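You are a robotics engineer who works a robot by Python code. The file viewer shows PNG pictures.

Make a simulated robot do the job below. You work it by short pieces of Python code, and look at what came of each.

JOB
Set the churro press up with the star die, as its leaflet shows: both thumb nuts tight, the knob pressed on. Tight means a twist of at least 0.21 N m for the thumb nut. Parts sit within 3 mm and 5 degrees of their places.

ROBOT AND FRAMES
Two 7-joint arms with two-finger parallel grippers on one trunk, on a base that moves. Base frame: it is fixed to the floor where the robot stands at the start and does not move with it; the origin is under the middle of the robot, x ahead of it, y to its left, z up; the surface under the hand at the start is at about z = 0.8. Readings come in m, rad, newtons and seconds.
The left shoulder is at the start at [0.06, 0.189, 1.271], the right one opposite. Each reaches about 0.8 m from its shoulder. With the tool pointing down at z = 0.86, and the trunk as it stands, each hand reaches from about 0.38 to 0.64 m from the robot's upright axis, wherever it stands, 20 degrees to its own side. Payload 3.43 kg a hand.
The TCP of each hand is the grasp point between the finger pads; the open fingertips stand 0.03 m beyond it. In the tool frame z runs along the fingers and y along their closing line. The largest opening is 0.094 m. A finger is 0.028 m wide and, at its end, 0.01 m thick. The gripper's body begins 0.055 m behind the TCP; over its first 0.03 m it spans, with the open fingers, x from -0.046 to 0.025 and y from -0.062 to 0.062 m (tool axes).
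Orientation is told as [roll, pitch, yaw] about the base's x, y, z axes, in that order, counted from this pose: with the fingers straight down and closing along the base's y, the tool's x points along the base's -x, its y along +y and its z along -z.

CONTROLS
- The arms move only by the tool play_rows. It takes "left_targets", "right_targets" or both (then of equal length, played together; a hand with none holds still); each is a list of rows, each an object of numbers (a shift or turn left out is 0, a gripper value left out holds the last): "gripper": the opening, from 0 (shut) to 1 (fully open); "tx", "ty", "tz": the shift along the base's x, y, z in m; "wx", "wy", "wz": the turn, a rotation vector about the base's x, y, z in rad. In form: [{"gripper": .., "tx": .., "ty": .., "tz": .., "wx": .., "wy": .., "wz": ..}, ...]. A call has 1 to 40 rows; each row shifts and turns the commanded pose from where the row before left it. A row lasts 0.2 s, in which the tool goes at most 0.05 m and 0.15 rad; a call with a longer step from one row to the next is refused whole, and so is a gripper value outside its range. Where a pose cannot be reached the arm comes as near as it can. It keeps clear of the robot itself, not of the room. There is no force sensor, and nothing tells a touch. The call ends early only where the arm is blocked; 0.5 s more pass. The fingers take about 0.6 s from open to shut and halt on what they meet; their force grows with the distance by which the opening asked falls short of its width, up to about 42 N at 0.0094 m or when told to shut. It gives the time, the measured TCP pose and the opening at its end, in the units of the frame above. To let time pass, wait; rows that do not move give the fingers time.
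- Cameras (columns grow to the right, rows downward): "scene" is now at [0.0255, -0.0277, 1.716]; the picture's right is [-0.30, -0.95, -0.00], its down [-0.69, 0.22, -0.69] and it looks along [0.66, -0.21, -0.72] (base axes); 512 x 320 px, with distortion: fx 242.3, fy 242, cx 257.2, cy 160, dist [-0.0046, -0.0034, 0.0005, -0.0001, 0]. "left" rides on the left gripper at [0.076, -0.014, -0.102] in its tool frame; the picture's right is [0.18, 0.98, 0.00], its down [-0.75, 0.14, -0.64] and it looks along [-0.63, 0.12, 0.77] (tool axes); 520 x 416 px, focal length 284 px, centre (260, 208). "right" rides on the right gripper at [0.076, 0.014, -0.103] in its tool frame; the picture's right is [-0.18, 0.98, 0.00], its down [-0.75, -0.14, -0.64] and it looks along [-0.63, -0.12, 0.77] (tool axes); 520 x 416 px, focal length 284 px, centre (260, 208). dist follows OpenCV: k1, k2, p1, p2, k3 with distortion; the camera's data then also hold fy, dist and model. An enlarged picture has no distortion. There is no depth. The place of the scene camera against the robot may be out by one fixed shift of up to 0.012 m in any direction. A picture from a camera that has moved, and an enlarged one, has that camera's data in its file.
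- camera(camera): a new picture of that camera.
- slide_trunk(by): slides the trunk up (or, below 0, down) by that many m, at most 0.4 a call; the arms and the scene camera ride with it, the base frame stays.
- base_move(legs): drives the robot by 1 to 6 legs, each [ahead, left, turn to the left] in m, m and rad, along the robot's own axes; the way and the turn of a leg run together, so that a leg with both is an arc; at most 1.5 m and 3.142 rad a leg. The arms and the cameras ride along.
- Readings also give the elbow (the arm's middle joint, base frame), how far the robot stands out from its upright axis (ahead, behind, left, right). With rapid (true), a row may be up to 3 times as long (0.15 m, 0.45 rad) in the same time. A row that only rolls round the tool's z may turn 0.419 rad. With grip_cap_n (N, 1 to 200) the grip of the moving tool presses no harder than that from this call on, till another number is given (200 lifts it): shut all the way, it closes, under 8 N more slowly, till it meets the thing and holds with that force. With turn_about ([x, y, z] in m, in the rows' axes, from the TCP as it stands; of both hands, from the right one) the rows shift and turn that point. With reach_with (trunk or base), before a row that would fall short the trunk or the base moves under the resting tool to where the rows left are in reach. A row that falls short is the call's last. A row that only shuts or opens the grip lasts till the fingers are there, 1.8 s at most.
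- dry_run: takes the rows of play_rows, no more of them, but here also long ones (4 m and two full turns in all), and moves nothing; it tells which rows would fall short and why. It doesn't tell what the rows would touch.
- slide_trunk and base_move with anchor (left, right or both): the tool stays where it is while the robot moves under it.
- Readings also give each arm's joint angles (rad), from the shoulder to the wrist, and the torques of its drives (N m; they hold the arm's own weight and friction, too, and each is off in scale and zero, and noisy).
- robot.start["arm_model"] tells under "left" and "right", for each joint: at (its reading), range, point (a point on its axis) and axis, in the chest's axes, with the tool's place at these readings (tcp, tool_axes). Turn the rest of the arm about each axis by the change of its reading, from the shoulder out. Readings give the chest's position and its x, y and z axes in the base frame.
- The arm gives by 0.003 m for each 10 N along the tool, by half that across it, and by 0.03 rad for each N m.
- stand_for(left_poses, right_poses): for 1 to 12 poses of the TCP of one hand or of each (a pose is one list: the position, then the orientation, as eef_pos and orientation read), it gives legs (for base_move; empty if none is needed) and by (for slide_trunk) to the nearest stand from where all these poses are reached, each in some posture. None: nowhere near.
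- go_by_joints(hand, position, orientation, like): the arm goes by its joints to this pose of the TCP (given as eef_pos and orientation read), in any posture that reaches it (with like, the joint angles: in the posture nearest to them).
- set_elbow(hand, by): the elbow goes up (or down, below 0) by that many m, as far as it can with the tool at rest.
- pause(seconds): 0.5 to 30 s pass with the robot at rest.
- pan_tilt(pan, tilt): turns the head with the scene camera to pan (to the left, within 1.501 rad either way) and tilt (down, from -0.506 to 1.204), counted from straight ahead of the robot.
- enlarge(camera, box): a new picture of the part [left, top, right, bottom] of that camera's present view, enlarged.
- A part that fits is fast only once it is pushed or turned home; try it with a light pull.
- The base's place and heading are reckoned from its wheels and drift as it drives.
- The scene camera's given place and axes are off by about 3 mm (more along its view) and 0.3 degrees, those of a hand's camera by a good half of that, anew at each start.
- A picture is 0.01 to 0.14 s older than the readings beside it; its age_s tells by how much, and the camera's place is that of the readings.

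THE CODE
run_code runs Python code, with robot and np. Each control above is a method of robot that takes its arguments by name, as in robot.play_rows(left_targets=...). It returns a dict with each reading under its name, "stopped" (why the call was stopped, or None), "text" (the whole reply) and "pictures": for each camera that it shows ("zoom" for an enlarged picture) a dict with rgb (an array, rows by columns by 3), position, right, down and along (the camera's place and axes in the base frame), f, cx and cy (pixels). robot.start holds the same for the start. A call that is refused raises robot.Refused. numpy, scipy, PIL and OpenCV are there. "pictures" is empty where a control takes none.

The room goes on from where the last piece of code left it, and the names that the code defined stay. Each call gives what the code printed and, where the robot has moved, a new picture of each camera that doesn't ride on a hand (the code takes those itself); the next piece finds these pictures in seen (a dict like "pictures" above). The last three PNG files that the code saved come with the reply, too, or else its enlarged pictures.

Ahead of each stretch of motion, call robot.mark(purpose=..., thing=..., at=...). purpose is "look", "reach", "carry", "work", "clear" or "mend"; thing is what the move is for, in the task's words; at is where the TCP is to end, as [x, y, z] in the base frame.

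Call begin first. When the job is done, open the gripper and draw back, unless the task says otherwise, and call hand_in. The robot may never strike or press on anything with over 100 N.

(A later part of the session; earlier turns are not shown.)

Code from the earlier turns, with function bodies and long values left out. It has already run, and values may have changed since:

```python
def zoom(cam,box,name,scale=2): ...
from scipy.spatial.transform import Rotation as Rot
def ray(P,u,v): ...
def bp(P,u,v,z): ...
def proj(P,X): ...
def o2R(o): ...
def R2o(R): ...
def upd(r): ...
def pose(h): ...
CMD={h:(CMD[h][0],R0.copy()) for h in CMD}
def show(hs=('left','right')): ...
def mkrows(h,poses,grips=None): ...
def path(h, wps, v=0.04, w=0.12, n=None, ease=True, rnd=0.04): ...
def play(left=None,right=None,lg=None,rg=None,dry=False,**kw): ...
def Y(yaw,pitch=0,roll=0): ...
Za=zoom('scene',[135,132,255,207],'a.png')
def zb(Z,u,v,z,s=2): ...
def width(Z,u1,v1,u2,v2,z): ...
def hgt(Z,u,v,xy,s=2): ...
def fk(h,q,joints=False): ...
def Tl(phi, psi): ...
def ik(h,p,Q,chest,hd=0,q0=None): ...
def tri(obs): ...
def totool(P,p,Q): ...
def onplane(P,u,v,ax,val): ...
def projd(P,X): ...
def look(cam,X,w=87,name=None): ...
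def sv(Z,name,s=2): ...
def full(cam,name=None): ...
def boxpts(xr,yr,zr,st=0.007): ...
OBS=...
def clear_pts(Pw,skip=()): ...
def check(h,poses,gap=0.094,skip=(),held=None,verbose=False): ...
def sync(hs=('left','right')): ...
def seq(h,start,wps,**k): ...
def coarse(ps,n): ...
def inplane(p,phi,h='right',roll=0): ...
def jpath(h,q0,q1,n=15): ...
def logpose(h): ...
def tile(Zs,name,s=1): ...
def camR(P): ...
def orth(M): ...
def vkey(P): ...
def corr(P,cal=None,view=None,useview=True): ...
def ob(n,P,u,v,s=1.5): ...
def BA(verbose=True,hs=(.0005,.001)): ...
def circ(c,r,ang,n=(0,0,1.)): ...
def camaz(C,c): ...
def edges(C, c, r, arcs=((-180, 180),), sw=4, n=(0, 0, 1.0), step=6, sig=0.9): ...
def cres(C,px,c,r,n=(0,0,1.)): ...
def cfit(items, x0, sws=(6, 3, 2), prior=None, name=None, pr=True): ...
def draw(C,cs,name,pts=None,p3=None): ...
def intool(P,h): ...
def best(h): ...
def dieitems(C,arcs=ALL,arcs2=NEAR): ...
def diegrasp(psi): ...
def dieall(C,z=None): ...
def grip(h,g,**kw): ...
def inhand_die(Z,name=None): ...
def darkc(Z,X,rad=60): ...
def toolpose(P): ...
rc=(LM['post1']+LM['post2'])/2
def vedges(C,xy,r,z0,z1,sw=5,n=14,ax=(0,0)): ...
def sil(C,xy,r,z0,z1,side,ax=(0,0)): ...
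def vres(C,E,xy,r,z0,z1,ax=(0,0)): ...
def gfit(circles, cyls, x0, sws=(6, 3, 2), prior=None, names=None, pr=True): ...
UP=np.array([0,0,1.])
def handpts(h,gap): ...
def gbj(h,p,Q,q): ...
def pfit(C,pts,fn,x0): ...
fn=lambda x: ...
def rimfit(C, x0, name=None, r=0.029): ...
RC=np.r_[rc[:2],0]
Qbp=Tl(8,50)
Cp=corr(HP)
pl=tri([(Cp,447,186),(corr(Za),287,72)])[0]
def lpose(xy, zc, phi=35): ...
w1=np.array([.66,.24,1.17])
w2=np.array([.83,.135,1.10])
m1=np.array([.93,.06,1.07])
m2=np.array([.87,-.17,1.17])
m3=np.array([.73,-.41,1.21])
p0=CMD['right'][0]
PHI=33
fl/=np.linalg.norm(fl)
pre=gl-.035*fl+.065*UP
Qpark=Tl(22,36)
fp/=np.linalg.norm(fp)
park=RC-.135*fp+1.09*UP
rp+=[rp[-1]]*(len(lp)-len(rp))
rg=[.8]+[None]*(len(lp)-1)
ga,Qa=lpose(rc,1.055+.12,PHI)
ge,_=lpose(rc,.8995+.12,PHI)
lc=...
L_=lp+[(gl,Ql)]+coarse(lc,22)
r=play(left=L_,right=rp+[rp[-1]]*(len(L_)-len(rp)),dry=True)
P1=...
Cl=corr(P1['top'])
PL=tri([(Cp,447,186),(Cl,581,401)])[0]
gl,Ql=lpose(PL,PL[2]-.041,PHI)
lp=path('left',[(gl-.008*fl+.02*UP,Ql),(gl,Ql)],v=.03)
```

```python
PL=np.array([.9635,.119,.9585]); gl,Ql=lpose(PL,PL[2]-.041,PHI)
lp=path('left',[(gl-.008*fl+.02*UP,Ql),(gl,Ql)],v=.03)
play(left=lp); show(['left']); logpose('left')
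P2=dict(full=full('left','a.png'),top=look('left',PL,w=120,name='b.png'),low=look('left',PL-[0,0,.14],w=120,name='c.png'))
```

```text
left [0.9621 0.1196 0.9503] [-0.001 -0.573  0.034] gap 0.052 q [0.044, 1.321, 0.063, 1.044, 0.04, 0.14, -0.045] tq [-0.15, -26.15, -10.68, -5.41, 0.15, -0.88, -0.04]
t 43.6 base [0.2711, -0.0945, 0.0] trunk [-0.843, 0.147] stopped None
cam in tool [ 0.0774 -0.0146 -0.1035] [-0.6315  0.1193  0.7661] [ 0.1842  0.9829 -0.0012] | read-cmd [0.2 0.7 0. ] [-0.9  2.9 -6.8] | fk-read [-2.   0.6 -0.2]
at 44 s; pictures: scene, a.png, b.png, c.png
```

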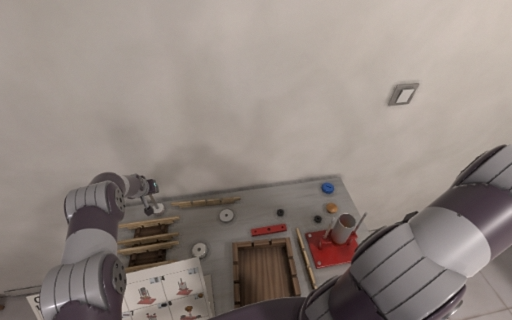

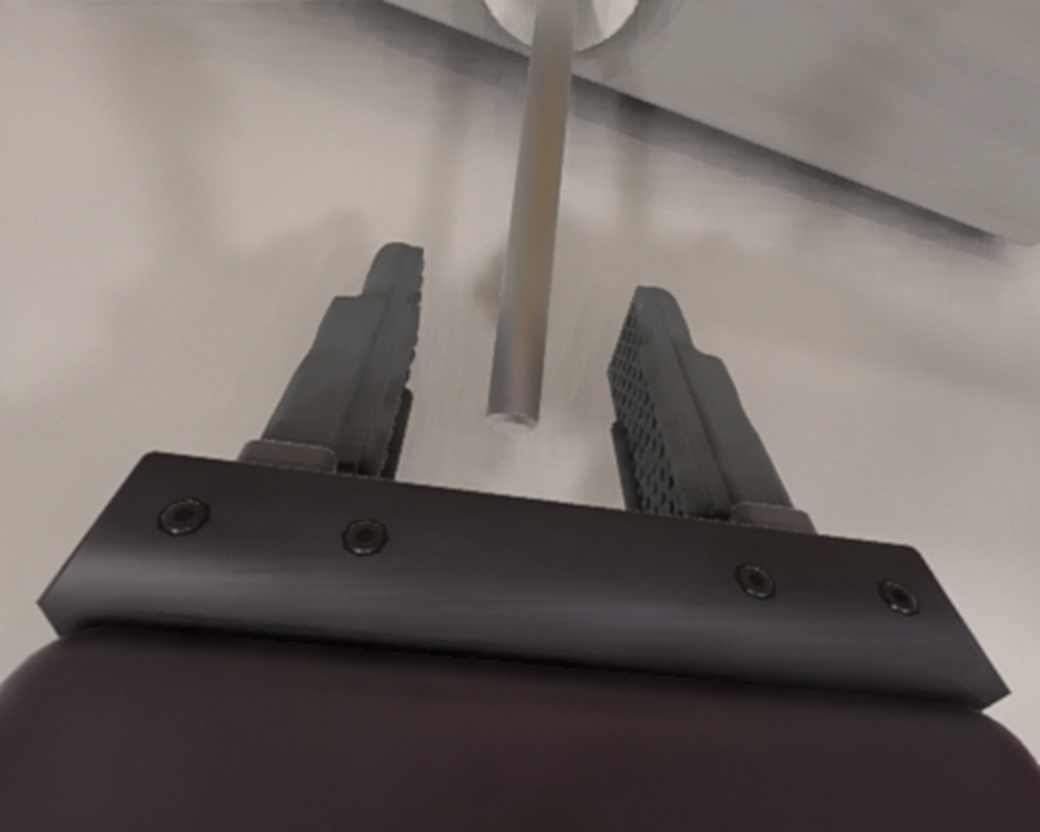

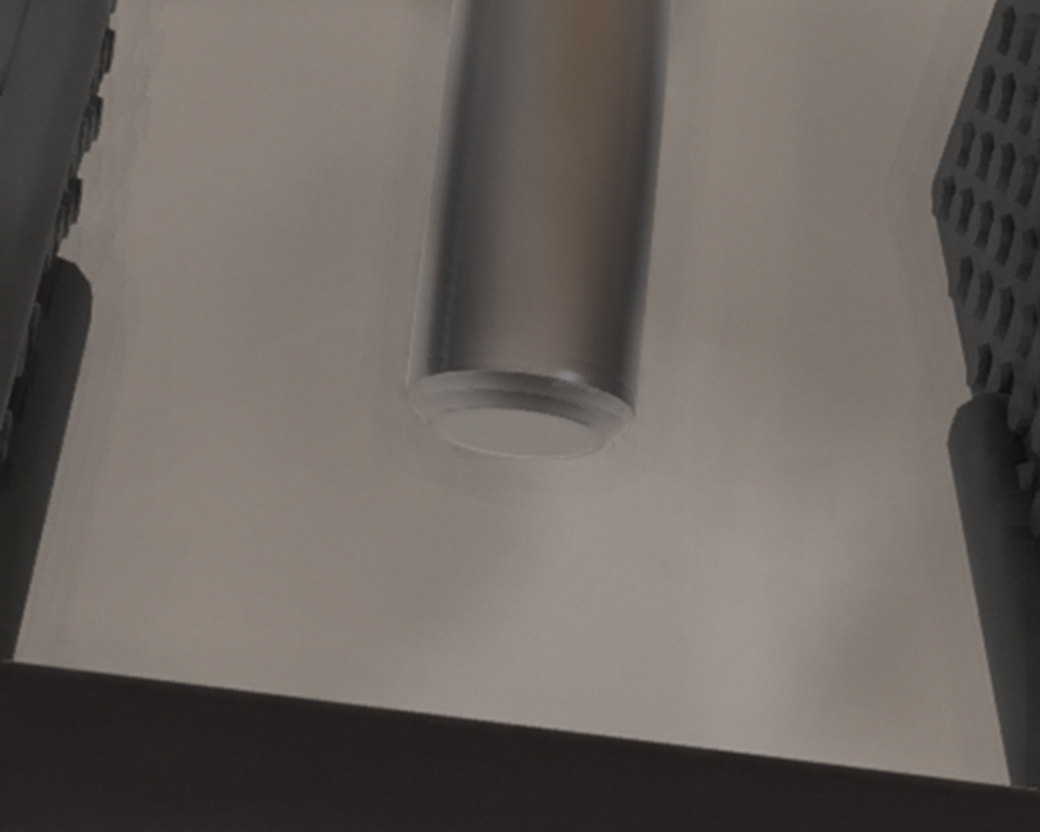

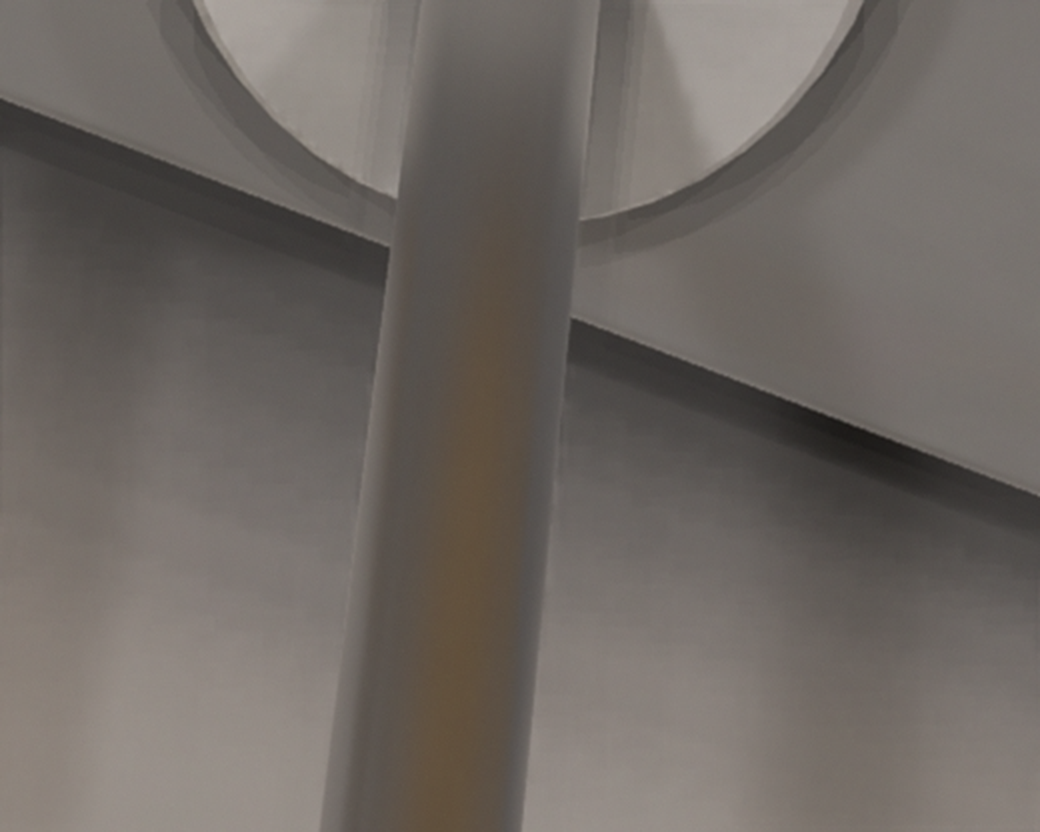

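```python
Cl2=corr(P2['top']); print(tri([(Cl,581,401),(Cl2,518,432)]),tri([(Cp,447,186),(Cl2,518,432)]))
# depth from the rod's width (12 mm) in both views
for C_,(a,b,c) in((Cl,((485,372),(681,385),(581,401))),(Cl2,((408,392),(637,414),(518,432)))):
    d=.012/np.arccos(ray(C_,a[0]/2,a[1]/2)@ray(C_,b[0]/2,b[1]/2)); X=C_['position']+d*ray(C_,c[0]/2,c[1]/2); print(d,X)
pt,Qt=toolpose(P2['top']); print('top in tool',Qt.T@(X-pt),'corner',pt+Qt@np.array([.014,0,.03]))
Cw=corr(P2['low']); print(pfit(Cw,[(200,10),(270,120),(390,195),(600,217),(720,170),(850,20)],lambda x:([x[0],x[1],x[2]],.0255),[.963,.119,.816]))
```

```text
(array([0.9625, 0.1192, 0.9595]), [0.46, 0.46]) (array([0.9651, 0.1185, 0.9586]), [0.67, 0.67])
0.1879699595815807 [0.9624794  0.11965496 0.95950534]
0.12861343846148546 [0.96364802 0.11889253 0.95922874]
top in tool [-0.00656992  0.00035988 -0.00565271] corner [0.96576807 0.11860136 0.91812171]
[0.96476214 0.11893402 0.81451728]
at 44 s; pictures: none, as the robot has not moved
```

```python
grip('left',0.0)
rod_t=Qt.T@(X-pt); rod_t[1]=0
del OBS['plunger']
def lrod(xy,ztop):
    Q=inplane(np.r_[xy[:2],0],PHI,'left'); return np.r_[xy[:2],ztop]-Q@rod_t,Q
BC=np.array([.591,-.5295])
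ga,Qa=lrod(BC,1.058+.16); gm,_=lrod(BC,1.017+.16)
p0=CMD['left'][0]
m1=np.array([.925,.06,1.075]); m2=np.array([.86,-.17,1.17]); m3=np.array([.72,-.41,1.212])
lc=path('left',[(p0+[-.006,0,.07],Ql),(m1,inplane(m1,PHI,'left')),(m2,inplane(m2,PHI,'left')),(m3,inplane(m3,PHI,'left')),(ga,Qa),(gm,Qa)],v=.04)
heldp=np.vstack([circ([0,0,z],.026,np.linspace(0,6.28,30)) for z in(-.16,-.145)])@Ql+rod_t
print(len(lc)); check('left',lc[1:],gap=.012,held=heldp)
r=play(left=lc+[(lrod(BC,1.06)[0],Qa)],dry=True)
if 'every row' in r['text']:
    robot.mark(purpose='carry',thing='plunger',at=[float(v) for v in lrod(BC,1.06)[0]])
    play(left=lc); show(); logpose('left')
    R2=look('right',np.r_[BC,1.02],w=110,name='a.png'); H6=look('scene',np.r_[BC,1.03],85,'b.png'); P3=full('left','c.png')
```

```text
gap 0.0109 None
25
{'finger': (0.021, 'wall', 0), 'carr': (0.047, 'wall', 0), 'body': (0.036, 'wall', 0), 'wrist': (0.061, 'wall', 0), 'cam': (0.139, 'wall', 0), 'held': (0.013, 'barrel', 23), 'fore': (0.127, 'wall', 0)} q end [-1.17  1.12 -0.12  0.9  -0.    0.66  0.  ]
every row is in reach
left [ 0.5898 -0.5268  1.1693] [-0.002 -0.573 -1.177] gap 0.0109 q [-1.171, 1.072, -0.052, 0.887, 0.012, 0.66, -0.014] tq [0.06, -27.33, -12.73, -7.23, 0.14, -0.92, -0.04]
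right [ 0.472  -0.5936  1.0898] [-0.002 -0.384  0.499] gap 0.0756 q [1.356, 0.192, 0.74, 1.651, 0.559, 0.747, -2.304] tq [-0.05, -10.42, -8.98, -3.9, 0.09, 0.35, -0.01]
t 50.4 base [0.2711, -0.0945, 0.0] trunk [-0.843, 0.147] stopped None
cam in tool [ 0.0756 -0.0143 -0.1038] [-0.6314  0.1161  0.7667] [0.1834 0.983  0.0023] | read-cmd [-0.3  0.5  0.6] [ 2.1  2.7 -4.3] | fk-read [-3.2 -0.1  1. ]
at 50 s; pictures: scene, a.png, b.png, c.png
```

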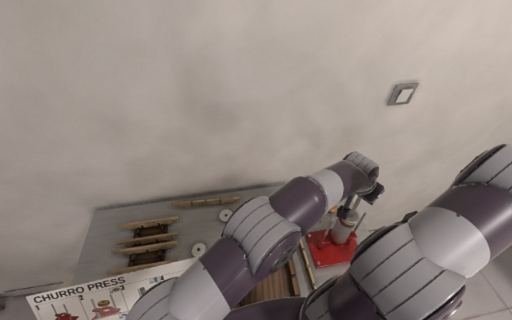

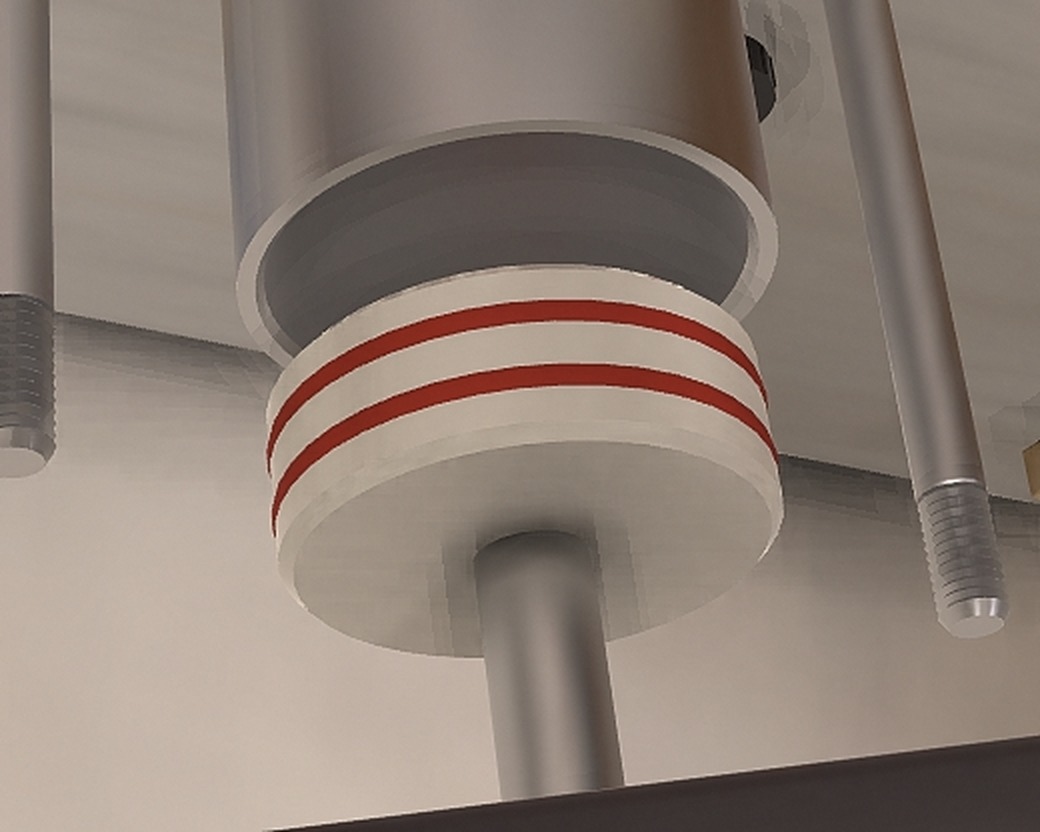

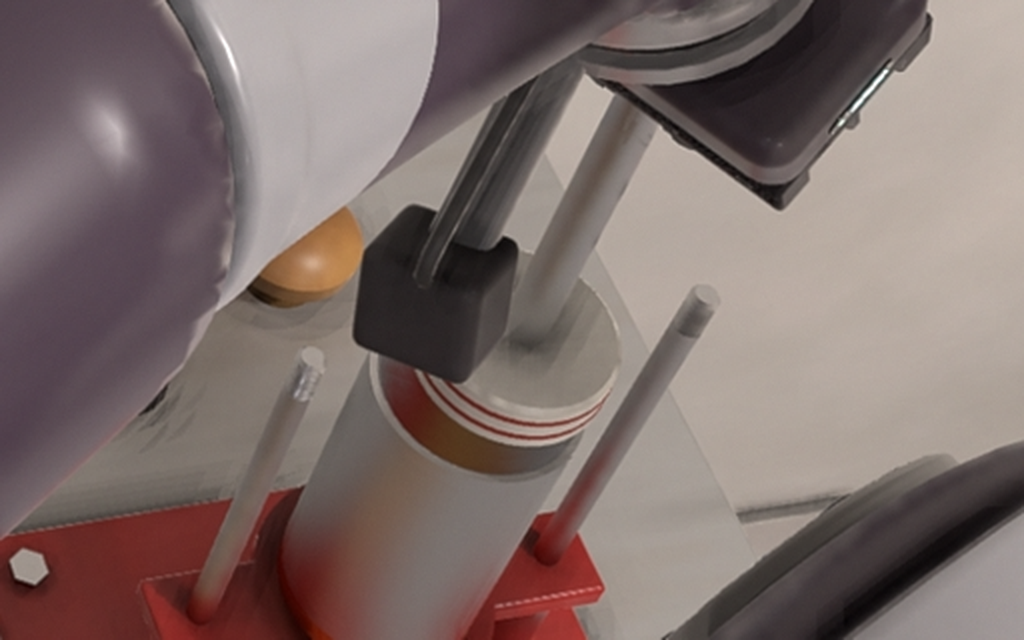

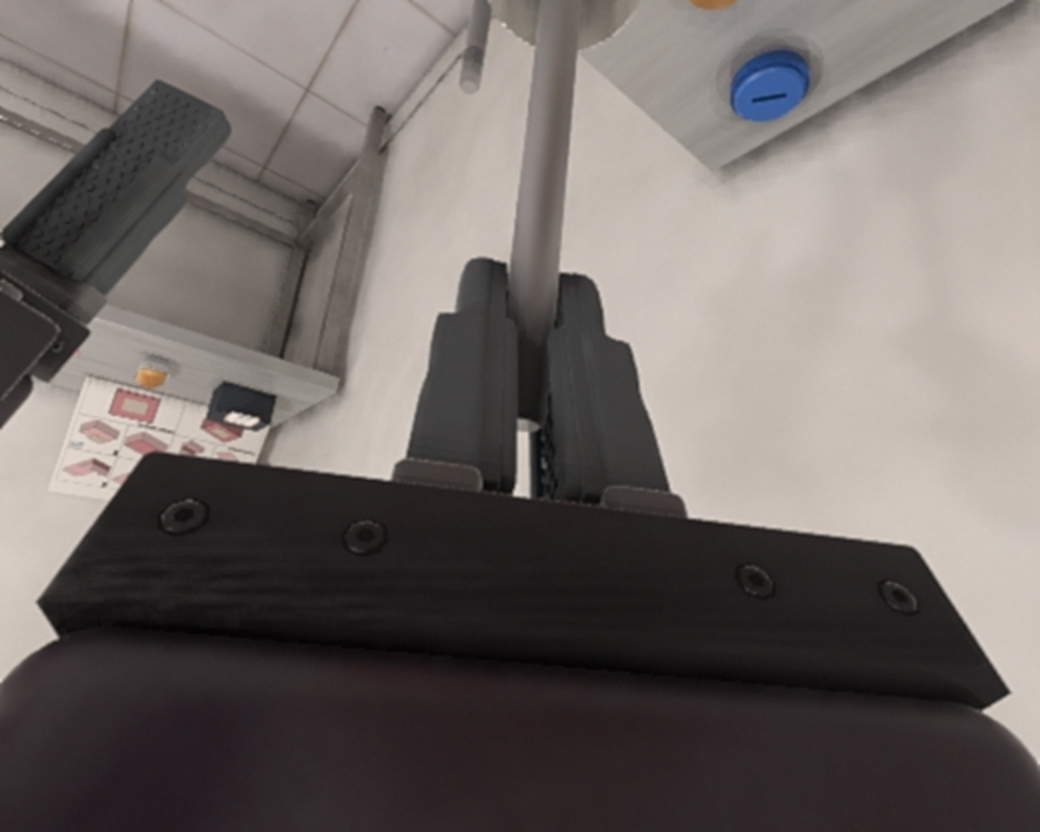

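```python
C=corr(R2); Ch=corr(H6)
b1=pfit(C,[(550,120),(400,147),(280,215),(237,295),(700,145),(778,235),(760,290),(255,335)],lambda x:(x[:3],.029),np.r_[BC,1.0035]); print('barrel',b1)
t1=pfit(C,[(580,441),(430,470),(295,580),(480,657),(700,612),(771,520),(700,455),(370,642)],lambda x:([x[0],x[1],1.035],x[2]),np.r_[BC,.024]); print('piston top',t1)
b2=pfit(Ch,[(370,365),(390,418),(440,462),(500,479),(550,474)],lambda x:([x[0],x[1],1.0035],.029),BC); print(b2)
t2=pfit(Ch,[(470,385),(520,406),(570,405),(610,380),(620,345),(600,298)],lambda x:([x[0],x[1],1.035],t1[2]),BC); print(t2)
# x: barrel xyz (hand view), barrel xy (head view), offset xyz of the piston's top, top radius, side radius, depth of ring edges
circles=[(C,lambda x:(x[:3],.029),((-110,110),)),(C,lambda x:(x[:3]+x[5:8],x[8]),((-150,150),)),
 (Ch,lambda x:([x[3],x[4],1.0035],.029),((-80,50),)),(Ch,lambda x:(np.array([x[3],x[4],1.0035])+x[5:8],x[8]),((-20,140),))]
x=gfit(circles,[],np.r_[b1,b2,t1[:2]-b1[:2],1.035-b1[2],t1[2]],sws=(3,2),names=[(C,'a.png'),(Ch,'b.png')]); print('offset',x[5:8]*1000,x[8])
top=x[:3]+x[5:8]
ring=pfit(C,[(570,300),(420,325),(300,403),(700,328),(755,380)],lambda y:([top[0],top[1],y[0]],y[1]),[1.024,.0255]); print('O ring',ring)
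print('low edge',pfit(C,[(560,264),(400,292),(680,285)],lambda y:([top[0],top[1],y[0]],ring[1]-.0015),[1.019]))
print('rod',vfit if 0 else gfit([],[(C,lambda y:(y[:2],.006,1.04,1.058,y[2:4]))],np.r_[top[:2],0,0],prior=lambda y:np.r_[(y[:2]-top[:2])/.001,y[2:]/.02]))
```

```text
barrel [ 0.59375406 -0.52913058  1.00179139]
piston top [ 0.59491783 -0.52917071  0.02452786]
[ 0.59135294 -0.53035588]
[ 0.58976086 -0.53311899]
fit [ 0.5921 -0.5301  1.0031  0.593  -0.5308  0.0034  0.0014  0.0318  0.025 ] [(34, 0.06), (38, 0.43), (16, 0.22), (5, 0.24)]
offset [ 3.38046633  1.41806104 31.80167014] 0.025010033043811934
O ring [1.01909572 0.02476563]
low edge [1.01361238]
fit [ 0.592  -0.5306 -0.002   0.0215] [(27, 0.07)]
rod [ 0.59204392 -0.53060315 -0.00198277  0.02154102]
at 50 s; pictures: a.png, b.png
```

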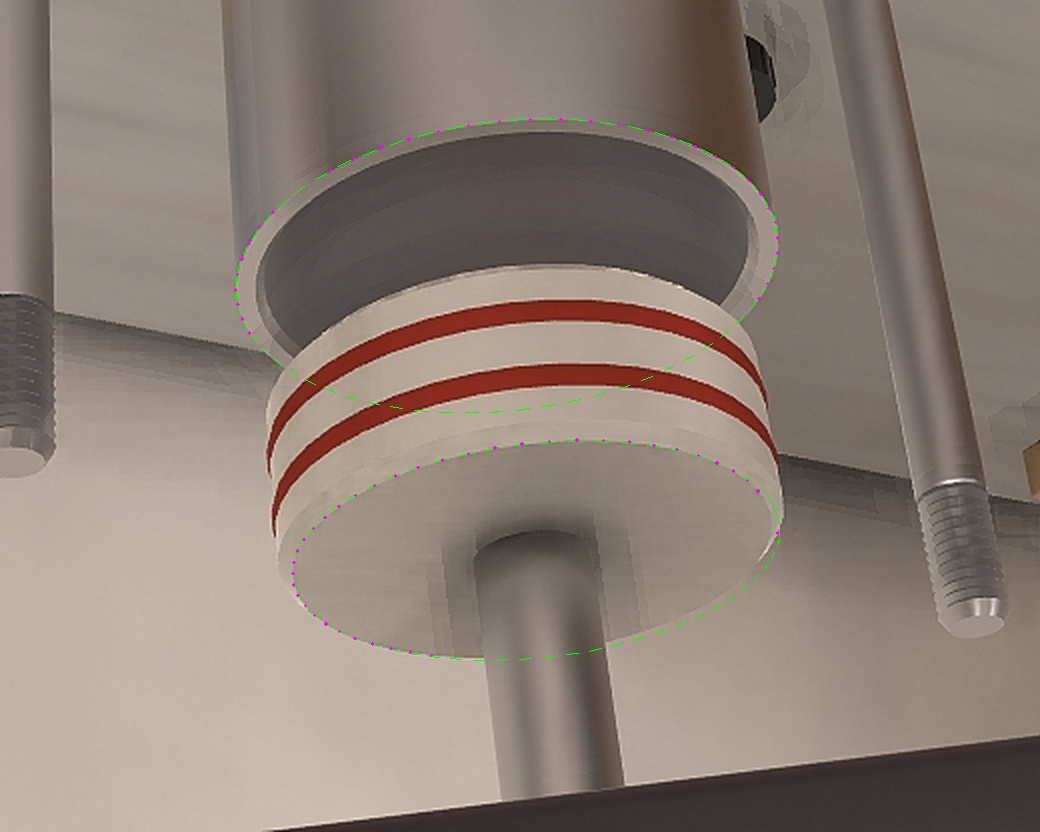

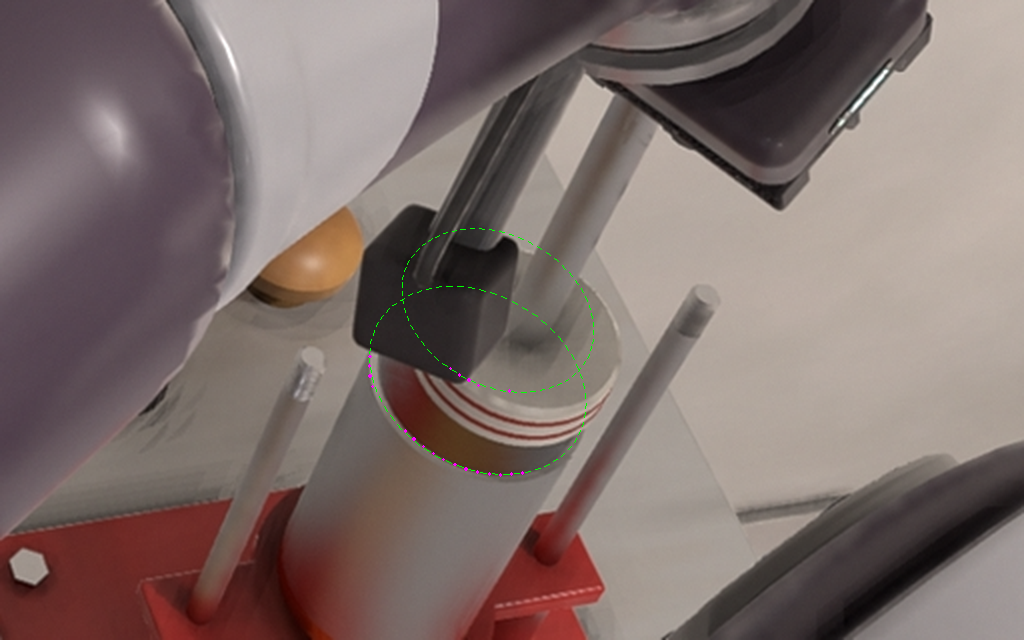

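```python
def lateral(C,pa,pb,ref):
    # sideways place (mm, and radius) of an upright cylinder at the range of ref, from two outline points
    o=np.array(C['position'])[:2]; d=np.array(ref[:2])-o; D=np.linalg.norm(d); a0=np.arctan2(d[1],d[0])
    an=[(np.arctan2(*ray(C,u/2,v/2)[[1,0]])-a0+np.pi)%(2*np.pi)-np.pi for u,v in(pa,pb)]
    return np.array([D*np.mean(an)*1000,D*np.sin(abs(an[0]-an[1])/2)*1000]).round(2),np.array([-np.sin(a0),np.cos(a0)]).round(3)
def latfit(C,ref,r,z0,z1,sws=(8,4,2),x0=0):
    o=np.array(C['position'])[:2]; d=np.array(ref[:2])-o; d/=np.linalg.norm(d); n=np.array([-d[1],d[0]])
    x=gfit([],[(C,lambda x:(np.array(ref[:2])+n*x[0],x[1],z0,z1))],[x0,r],sws=sws,prior=lambda x:(x[1]-r)/.001,pr=False); return x*1000,n
print('hand barrel',lateral(C,(228,120),(757,100),BC),latfit(C,BC,.029,.985,1.0))
print('hand piston',lateral(C,(270,480),(772,430),BC))
print('hand rod',lateral(C,(482,640),(607,640),BC),lateral(C,(500,790),(622,780),BC),latfit(C,BC,.006,1.042,1.058))
print('head barrel',latfit(Ch,BC,.029,.93,.99))
print('head rod',lateral(Ch,(540,245),(581,275),BC),lateral(Ch,(612,110),(652,135),BC))
print('head rod',latfit(Ch,BC,.006,1.055,1.075,x0=-.003),latfit(Ch,BC,.006,1.085,1.11,x0=-.003))
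H7=look('scene',np.r_[BC,1.03],50,'a.png')
```

```text
hand barrel (array([-0.85, 28.97]), array([-0.425,  0.905])) (array([-0.97868578, 28.88623624]), array([-0.42452276,  0.90541727]))
hand piston (array([-1.69, 25.82]), array([-0.425,  0.905]))
hand rod (array([-1.2 ,  6.16]), array([-0.425,  0.905])) (array([-1.13,  5.91]), array([-0.425,  0.905])) (array([-1.20589092,  5.96448728]), array([-0.42452276,  0.90541727]))
head barrel (array([-0.09816044, 29.01180437]), array([0.80446734, 0.59399689]))
head rod (array([-3.39,  5.94]), array([0.804, 0.594])) (array([-2.91,  5.22]), array([0.804, 0.594]))
head rod (array([-3.29909312,  5.96608649]), array([0.80446734, 0.59399689])) (array([-2.90569472,  5.93661036]), array([0.80446734, 0.59399689]))
at 50 s; pictures: a.png
```

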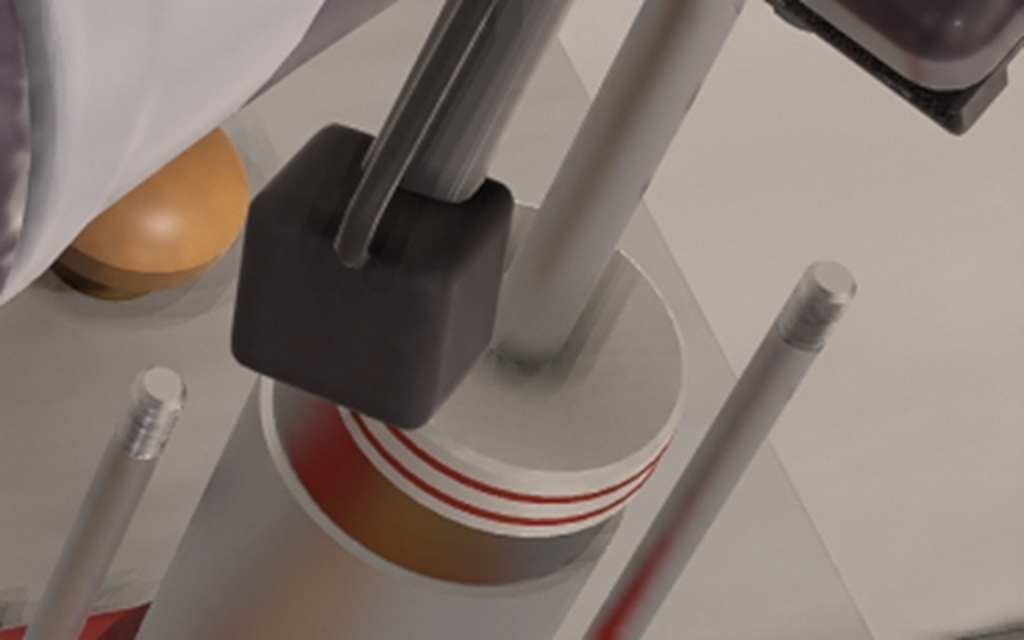

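```python
p0,Q0=CMD['left']; pis=p0+Q0@rod_t-.15*UP
lean=np.array([.005,.012,0]); dR=Rot.from_rotvec(np.cross(lean,UP)).as_matrix(); print(dR@(UP+lean))
Q1=dR@Q0; p1=pis+dR@(p0-pis)+np.array([.0032,.002,-.008])
play(left=path('left',[(p1,Q1)],n=3)); show(['left'])
R3=look('right',np.r_[BC,1.02],w=110,name='a.png'); H8=look('scene',np.r_[BC,1.03],85,'b.png'); C=corr(R3); Ch=corr(H8)
print('hand barrel',latfit(C,BC,.029,.985,1.0)[0],'rod',latfit(C,BC,.006,1.034,1.044,x0=-.001)[0],latfit(C,BC,.006,1.046,1.058,x0=-.001)[0],'piston',latfit(C,BC,.0256,1.018,1.024,x0=-.001,sws=(6,3))[0])
print('head barrel',latfit(Ch,BC,.029,.93,.99)[0],'rod',latfit(Ch,BC,.006,1.05,1.07)[0],latfit(Ch,BC,.006,1.08,1.105)[0])
```

```text
[-2.81661907e-07 -6.75988576e-07  1.00008450e+00]
left [ 0.5922 -0.5259  1.1602] [ 0.012 -0.57  -1.185] gap 0.0109 q [-1.169, 1.08, -0.044, 0.89, -0.005, 0.642, -0.007] tq [-0.1, -28.01, -12.8, -7.19, 0.09, -1.03, 0.02]
t 51.4 base [0.2711, -0.0945, 0.0] trunk [-0.843, 0.147] stopped None
hand barrel [-1.01669566 28.88706026] rod [-1.13642092  5.90718723] [-0.90519254  5.88098109] piston [-1.49018223 25.08540006]
head barrel [-1.26268906e-02  2.90180560e+01] rod [0.67334585 5.88763769] [0.57545253 5.87522295]
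at 51 s; pictures: scene, a.png, b.png
```

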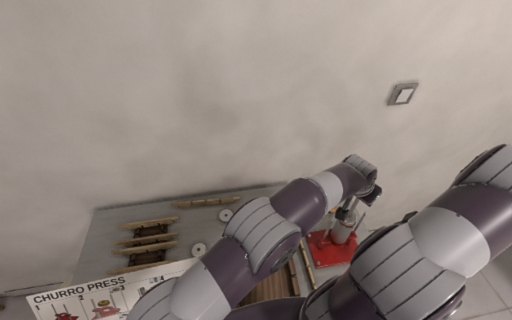

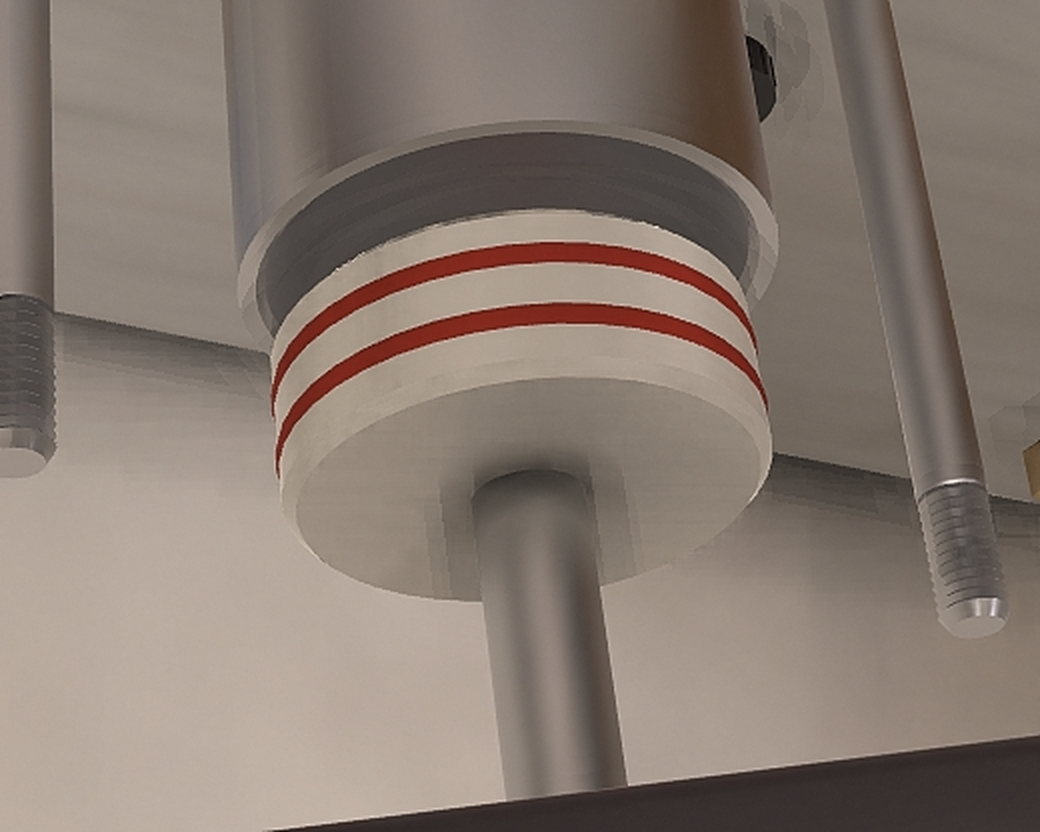

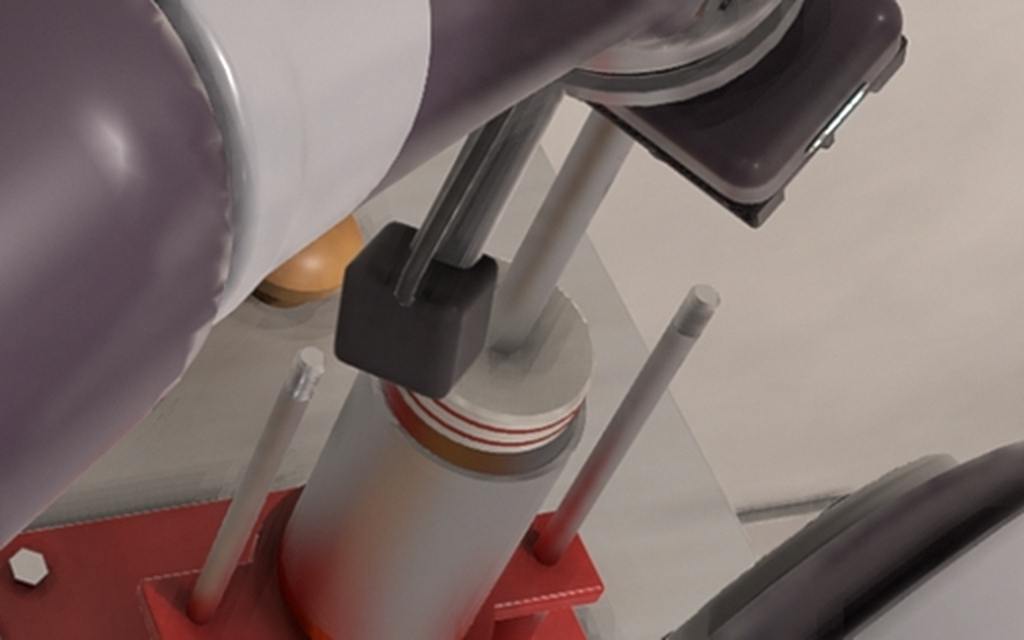

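```python
p0,Q1=CMD['left']; d=np.array([-.0008,0,0])
play(left=[(p0+d-z*UP,Q1) for z in(.002,.005,.009,.013,.017)]); show(['left'])
R4=look('right',np.r_[BC,1.02],w=110,name='a.png'); C=corr(R4); H9=look('scene',np.r_[BC,1.03],85); Ch=corr(H9)
print('hand barrel',latfit(C,BC,.029,.985,1.0)[0],'rod',latfit(C,BC,.006,1.02,1.035,x0=-.001)[0],latfit(C,BC,.006,1.04,1.058,x0=-.001)[0])
print('head barrel',latfit(Ch,BC,.029,.93,.99)[0],'rod',latfit(Ch,BC,.006,1.035,1.055)[0],latfit(Ch,BC,.006,1.065,1.09)[0])
```

```text
left [ 0.5893 -0.5266  1.1445] [ 0.012 -0.57  -1.185] gap 0.0109 q [-1.171, 1.087, -0.023, 0.906, -0.007, 0.597, -0.003] tq [-0.24, -27.31, -12.52, -7.24, 0.06, -1.05, 0.03]
t 52.8 base [0.2711, -0.0945, 0.0] trunk [-0.843, 0.147] stopped None
hand barrel [-0.95355021 28.88089379] rod [-0.18821993  5.84761498] [0.15161689 5.9039929 ]
head barrel [-0.1066612  29.01784362] rod [-0.17022793  5.87317923] [-0.26257821  5.86580337]
at 53 s; pictures: scene, a.png
```

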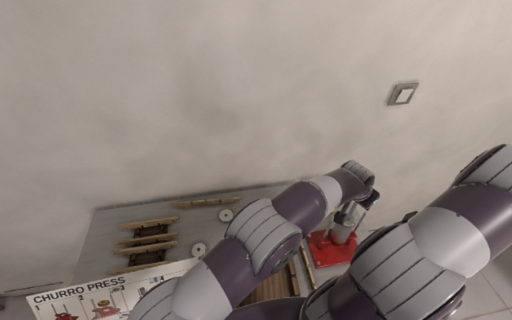

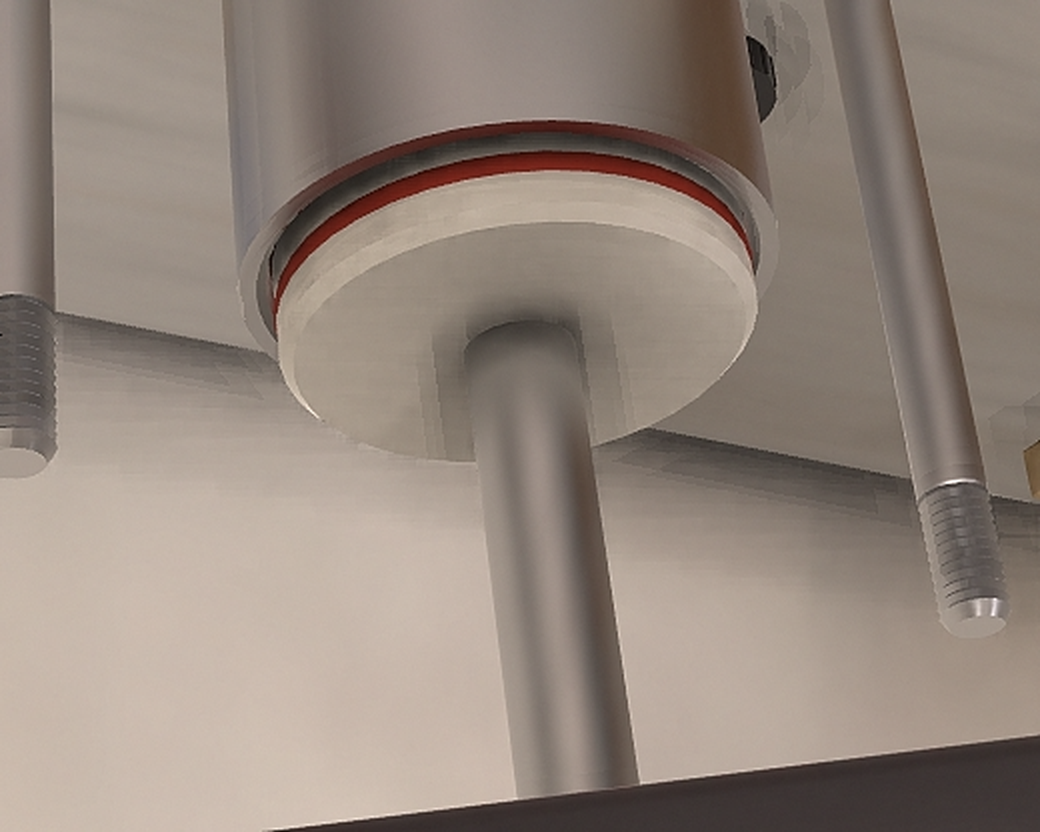

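```python
p0,Q1=CMD['left']; print((p0+Q1@rod_t)[2])
tg=p0+[.0003,-.0005,0]; tg[2]=1.0592-(Q1@rod_t)[2]
play(left=path('left',[(tg,Q1)],v=.014)); show(['left'])
R5=look('right',np.r_[BC,1.03],w=110,name='a.png'); P4=look('left',tg+Q1@rod_t,w=120,name='b.png')
```

```text
1.1519873251785056
left [ 0.5912 -0.5262  1.0505] [ 0.01  -0.568 -1.185] gap 0.0109 q [-1.171, 1.234, 0.035, 0.853, -0.007, 0.447, -0.003] tq [0.04, -28.64, -12.51, -6.89, -0.02, -1.09, 0.03]
t 54.9 base [0.2711, -0.0945, 0.0] trunk [-0.843, 0.147] stopped None
at 55 s; pictures: scene, a.png, b.png
```

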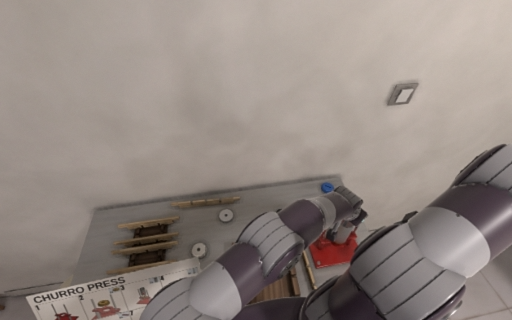

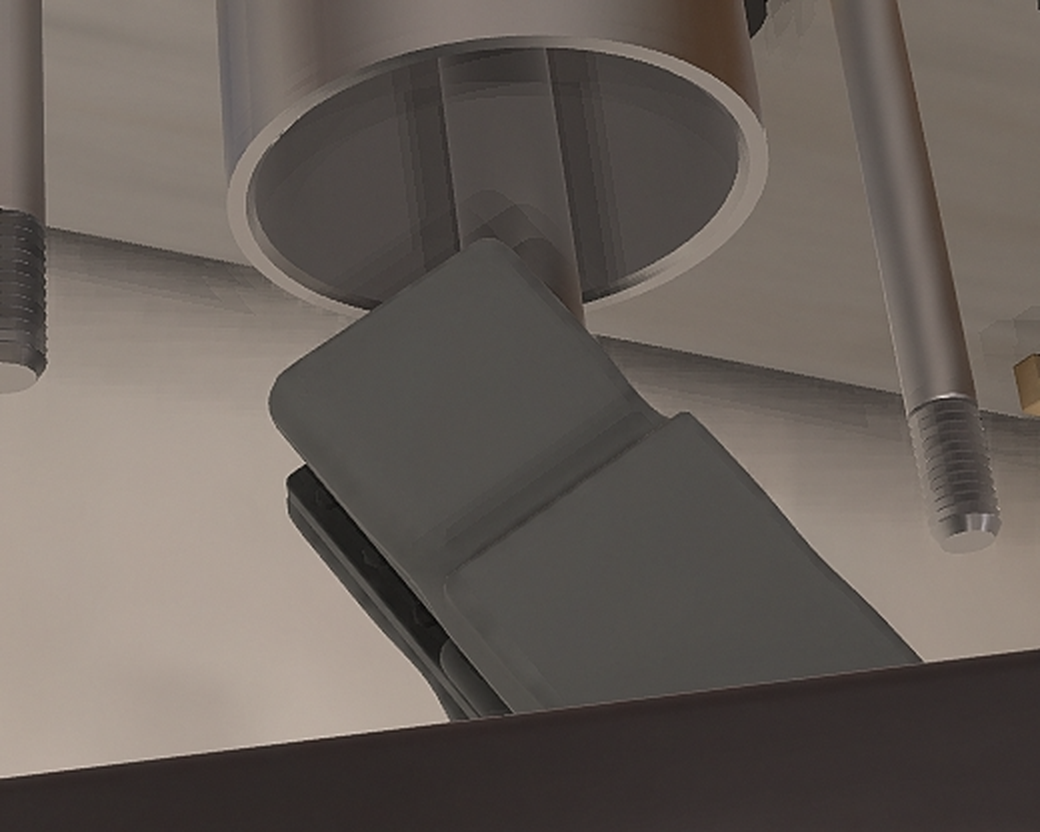

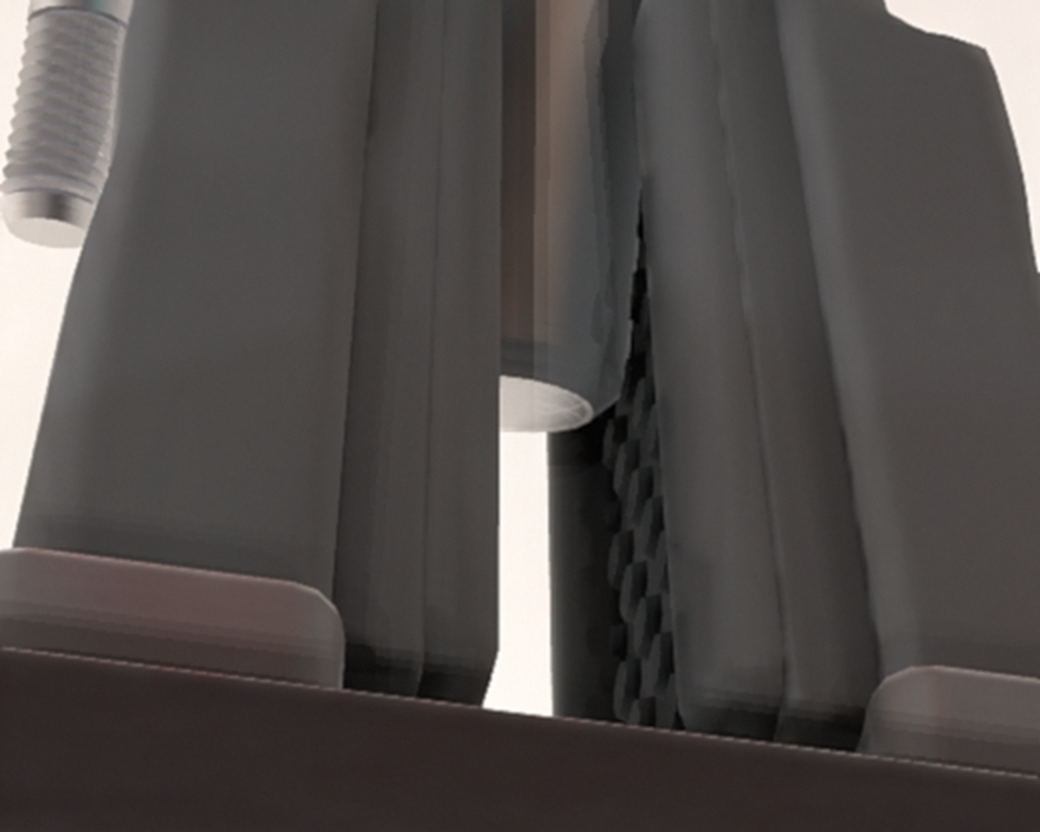

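```python
p0,Q1=CMD['left']; fl=np.array([Q1[0,2],Q1[1,2],0]);fl/=np.linalg.norm(fl)
lpark=np.array([.68,.10,1.20]); a=p0-.035*fl+.065*UP; b=np.array([.60,-.36,1.17]); c=np.array([.68,-.14,1.20])
lp=[(p0,Q1)]*2+path('left',[(a,Q1),(b,inplane(b,25,'left')),(c,inplane(c,12,'left')),(lpark,inplane(lpark,5,'left'))],v=.045)
check('left',lp,gap=.035); r=play(left=lp,dry=True)
if 'every row' in r['text']:
    robot.mark(purpose='clear',thing='plunger',at=[float(v) for v in lpark])
    play(left=lp,lg=[.35]+[None]*(len(lp)-1)); show(['left'])
    R6=look('right',np.r_[BC,1.03],w=110,name='a.png'); H10=look('scene',np.r_[BC,1.02],60,'b.png'); HC=look('scene',[.79,-.25,.81],100,'c.png')
```

```text
{'finger': (0.014, 'barrel', 1), 'carr': (0.033, 'post1', 0), 'body': (0.046, 'post1', 0), 'wrist': (0.085, 'post1', 1), 'cam': (0.078, 'post1', 1), 'fore': (0.162, 'post1', 1)} q end [ 0.02  0.16  0.2   1.96 -0.    0.73  0.  ]
every row is in reach
left [0.6771 0.0997 1.1993] [ 0.003 -0.084  0.02 ] gap 0.0331 q [0.019, 0.136, 0.244, 1.962, -0.002, 0.714, 0.007] tq [-0.32, -13.47, -7.84, -5.32, 0.08, -0.17, -0.03]
t 60.3 base [0.2711, -0.0945, 0.0] trunk [-0.843, 0.147] stopped None
at 60 s; pictures: scene, a.png, b.png, c.png
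```

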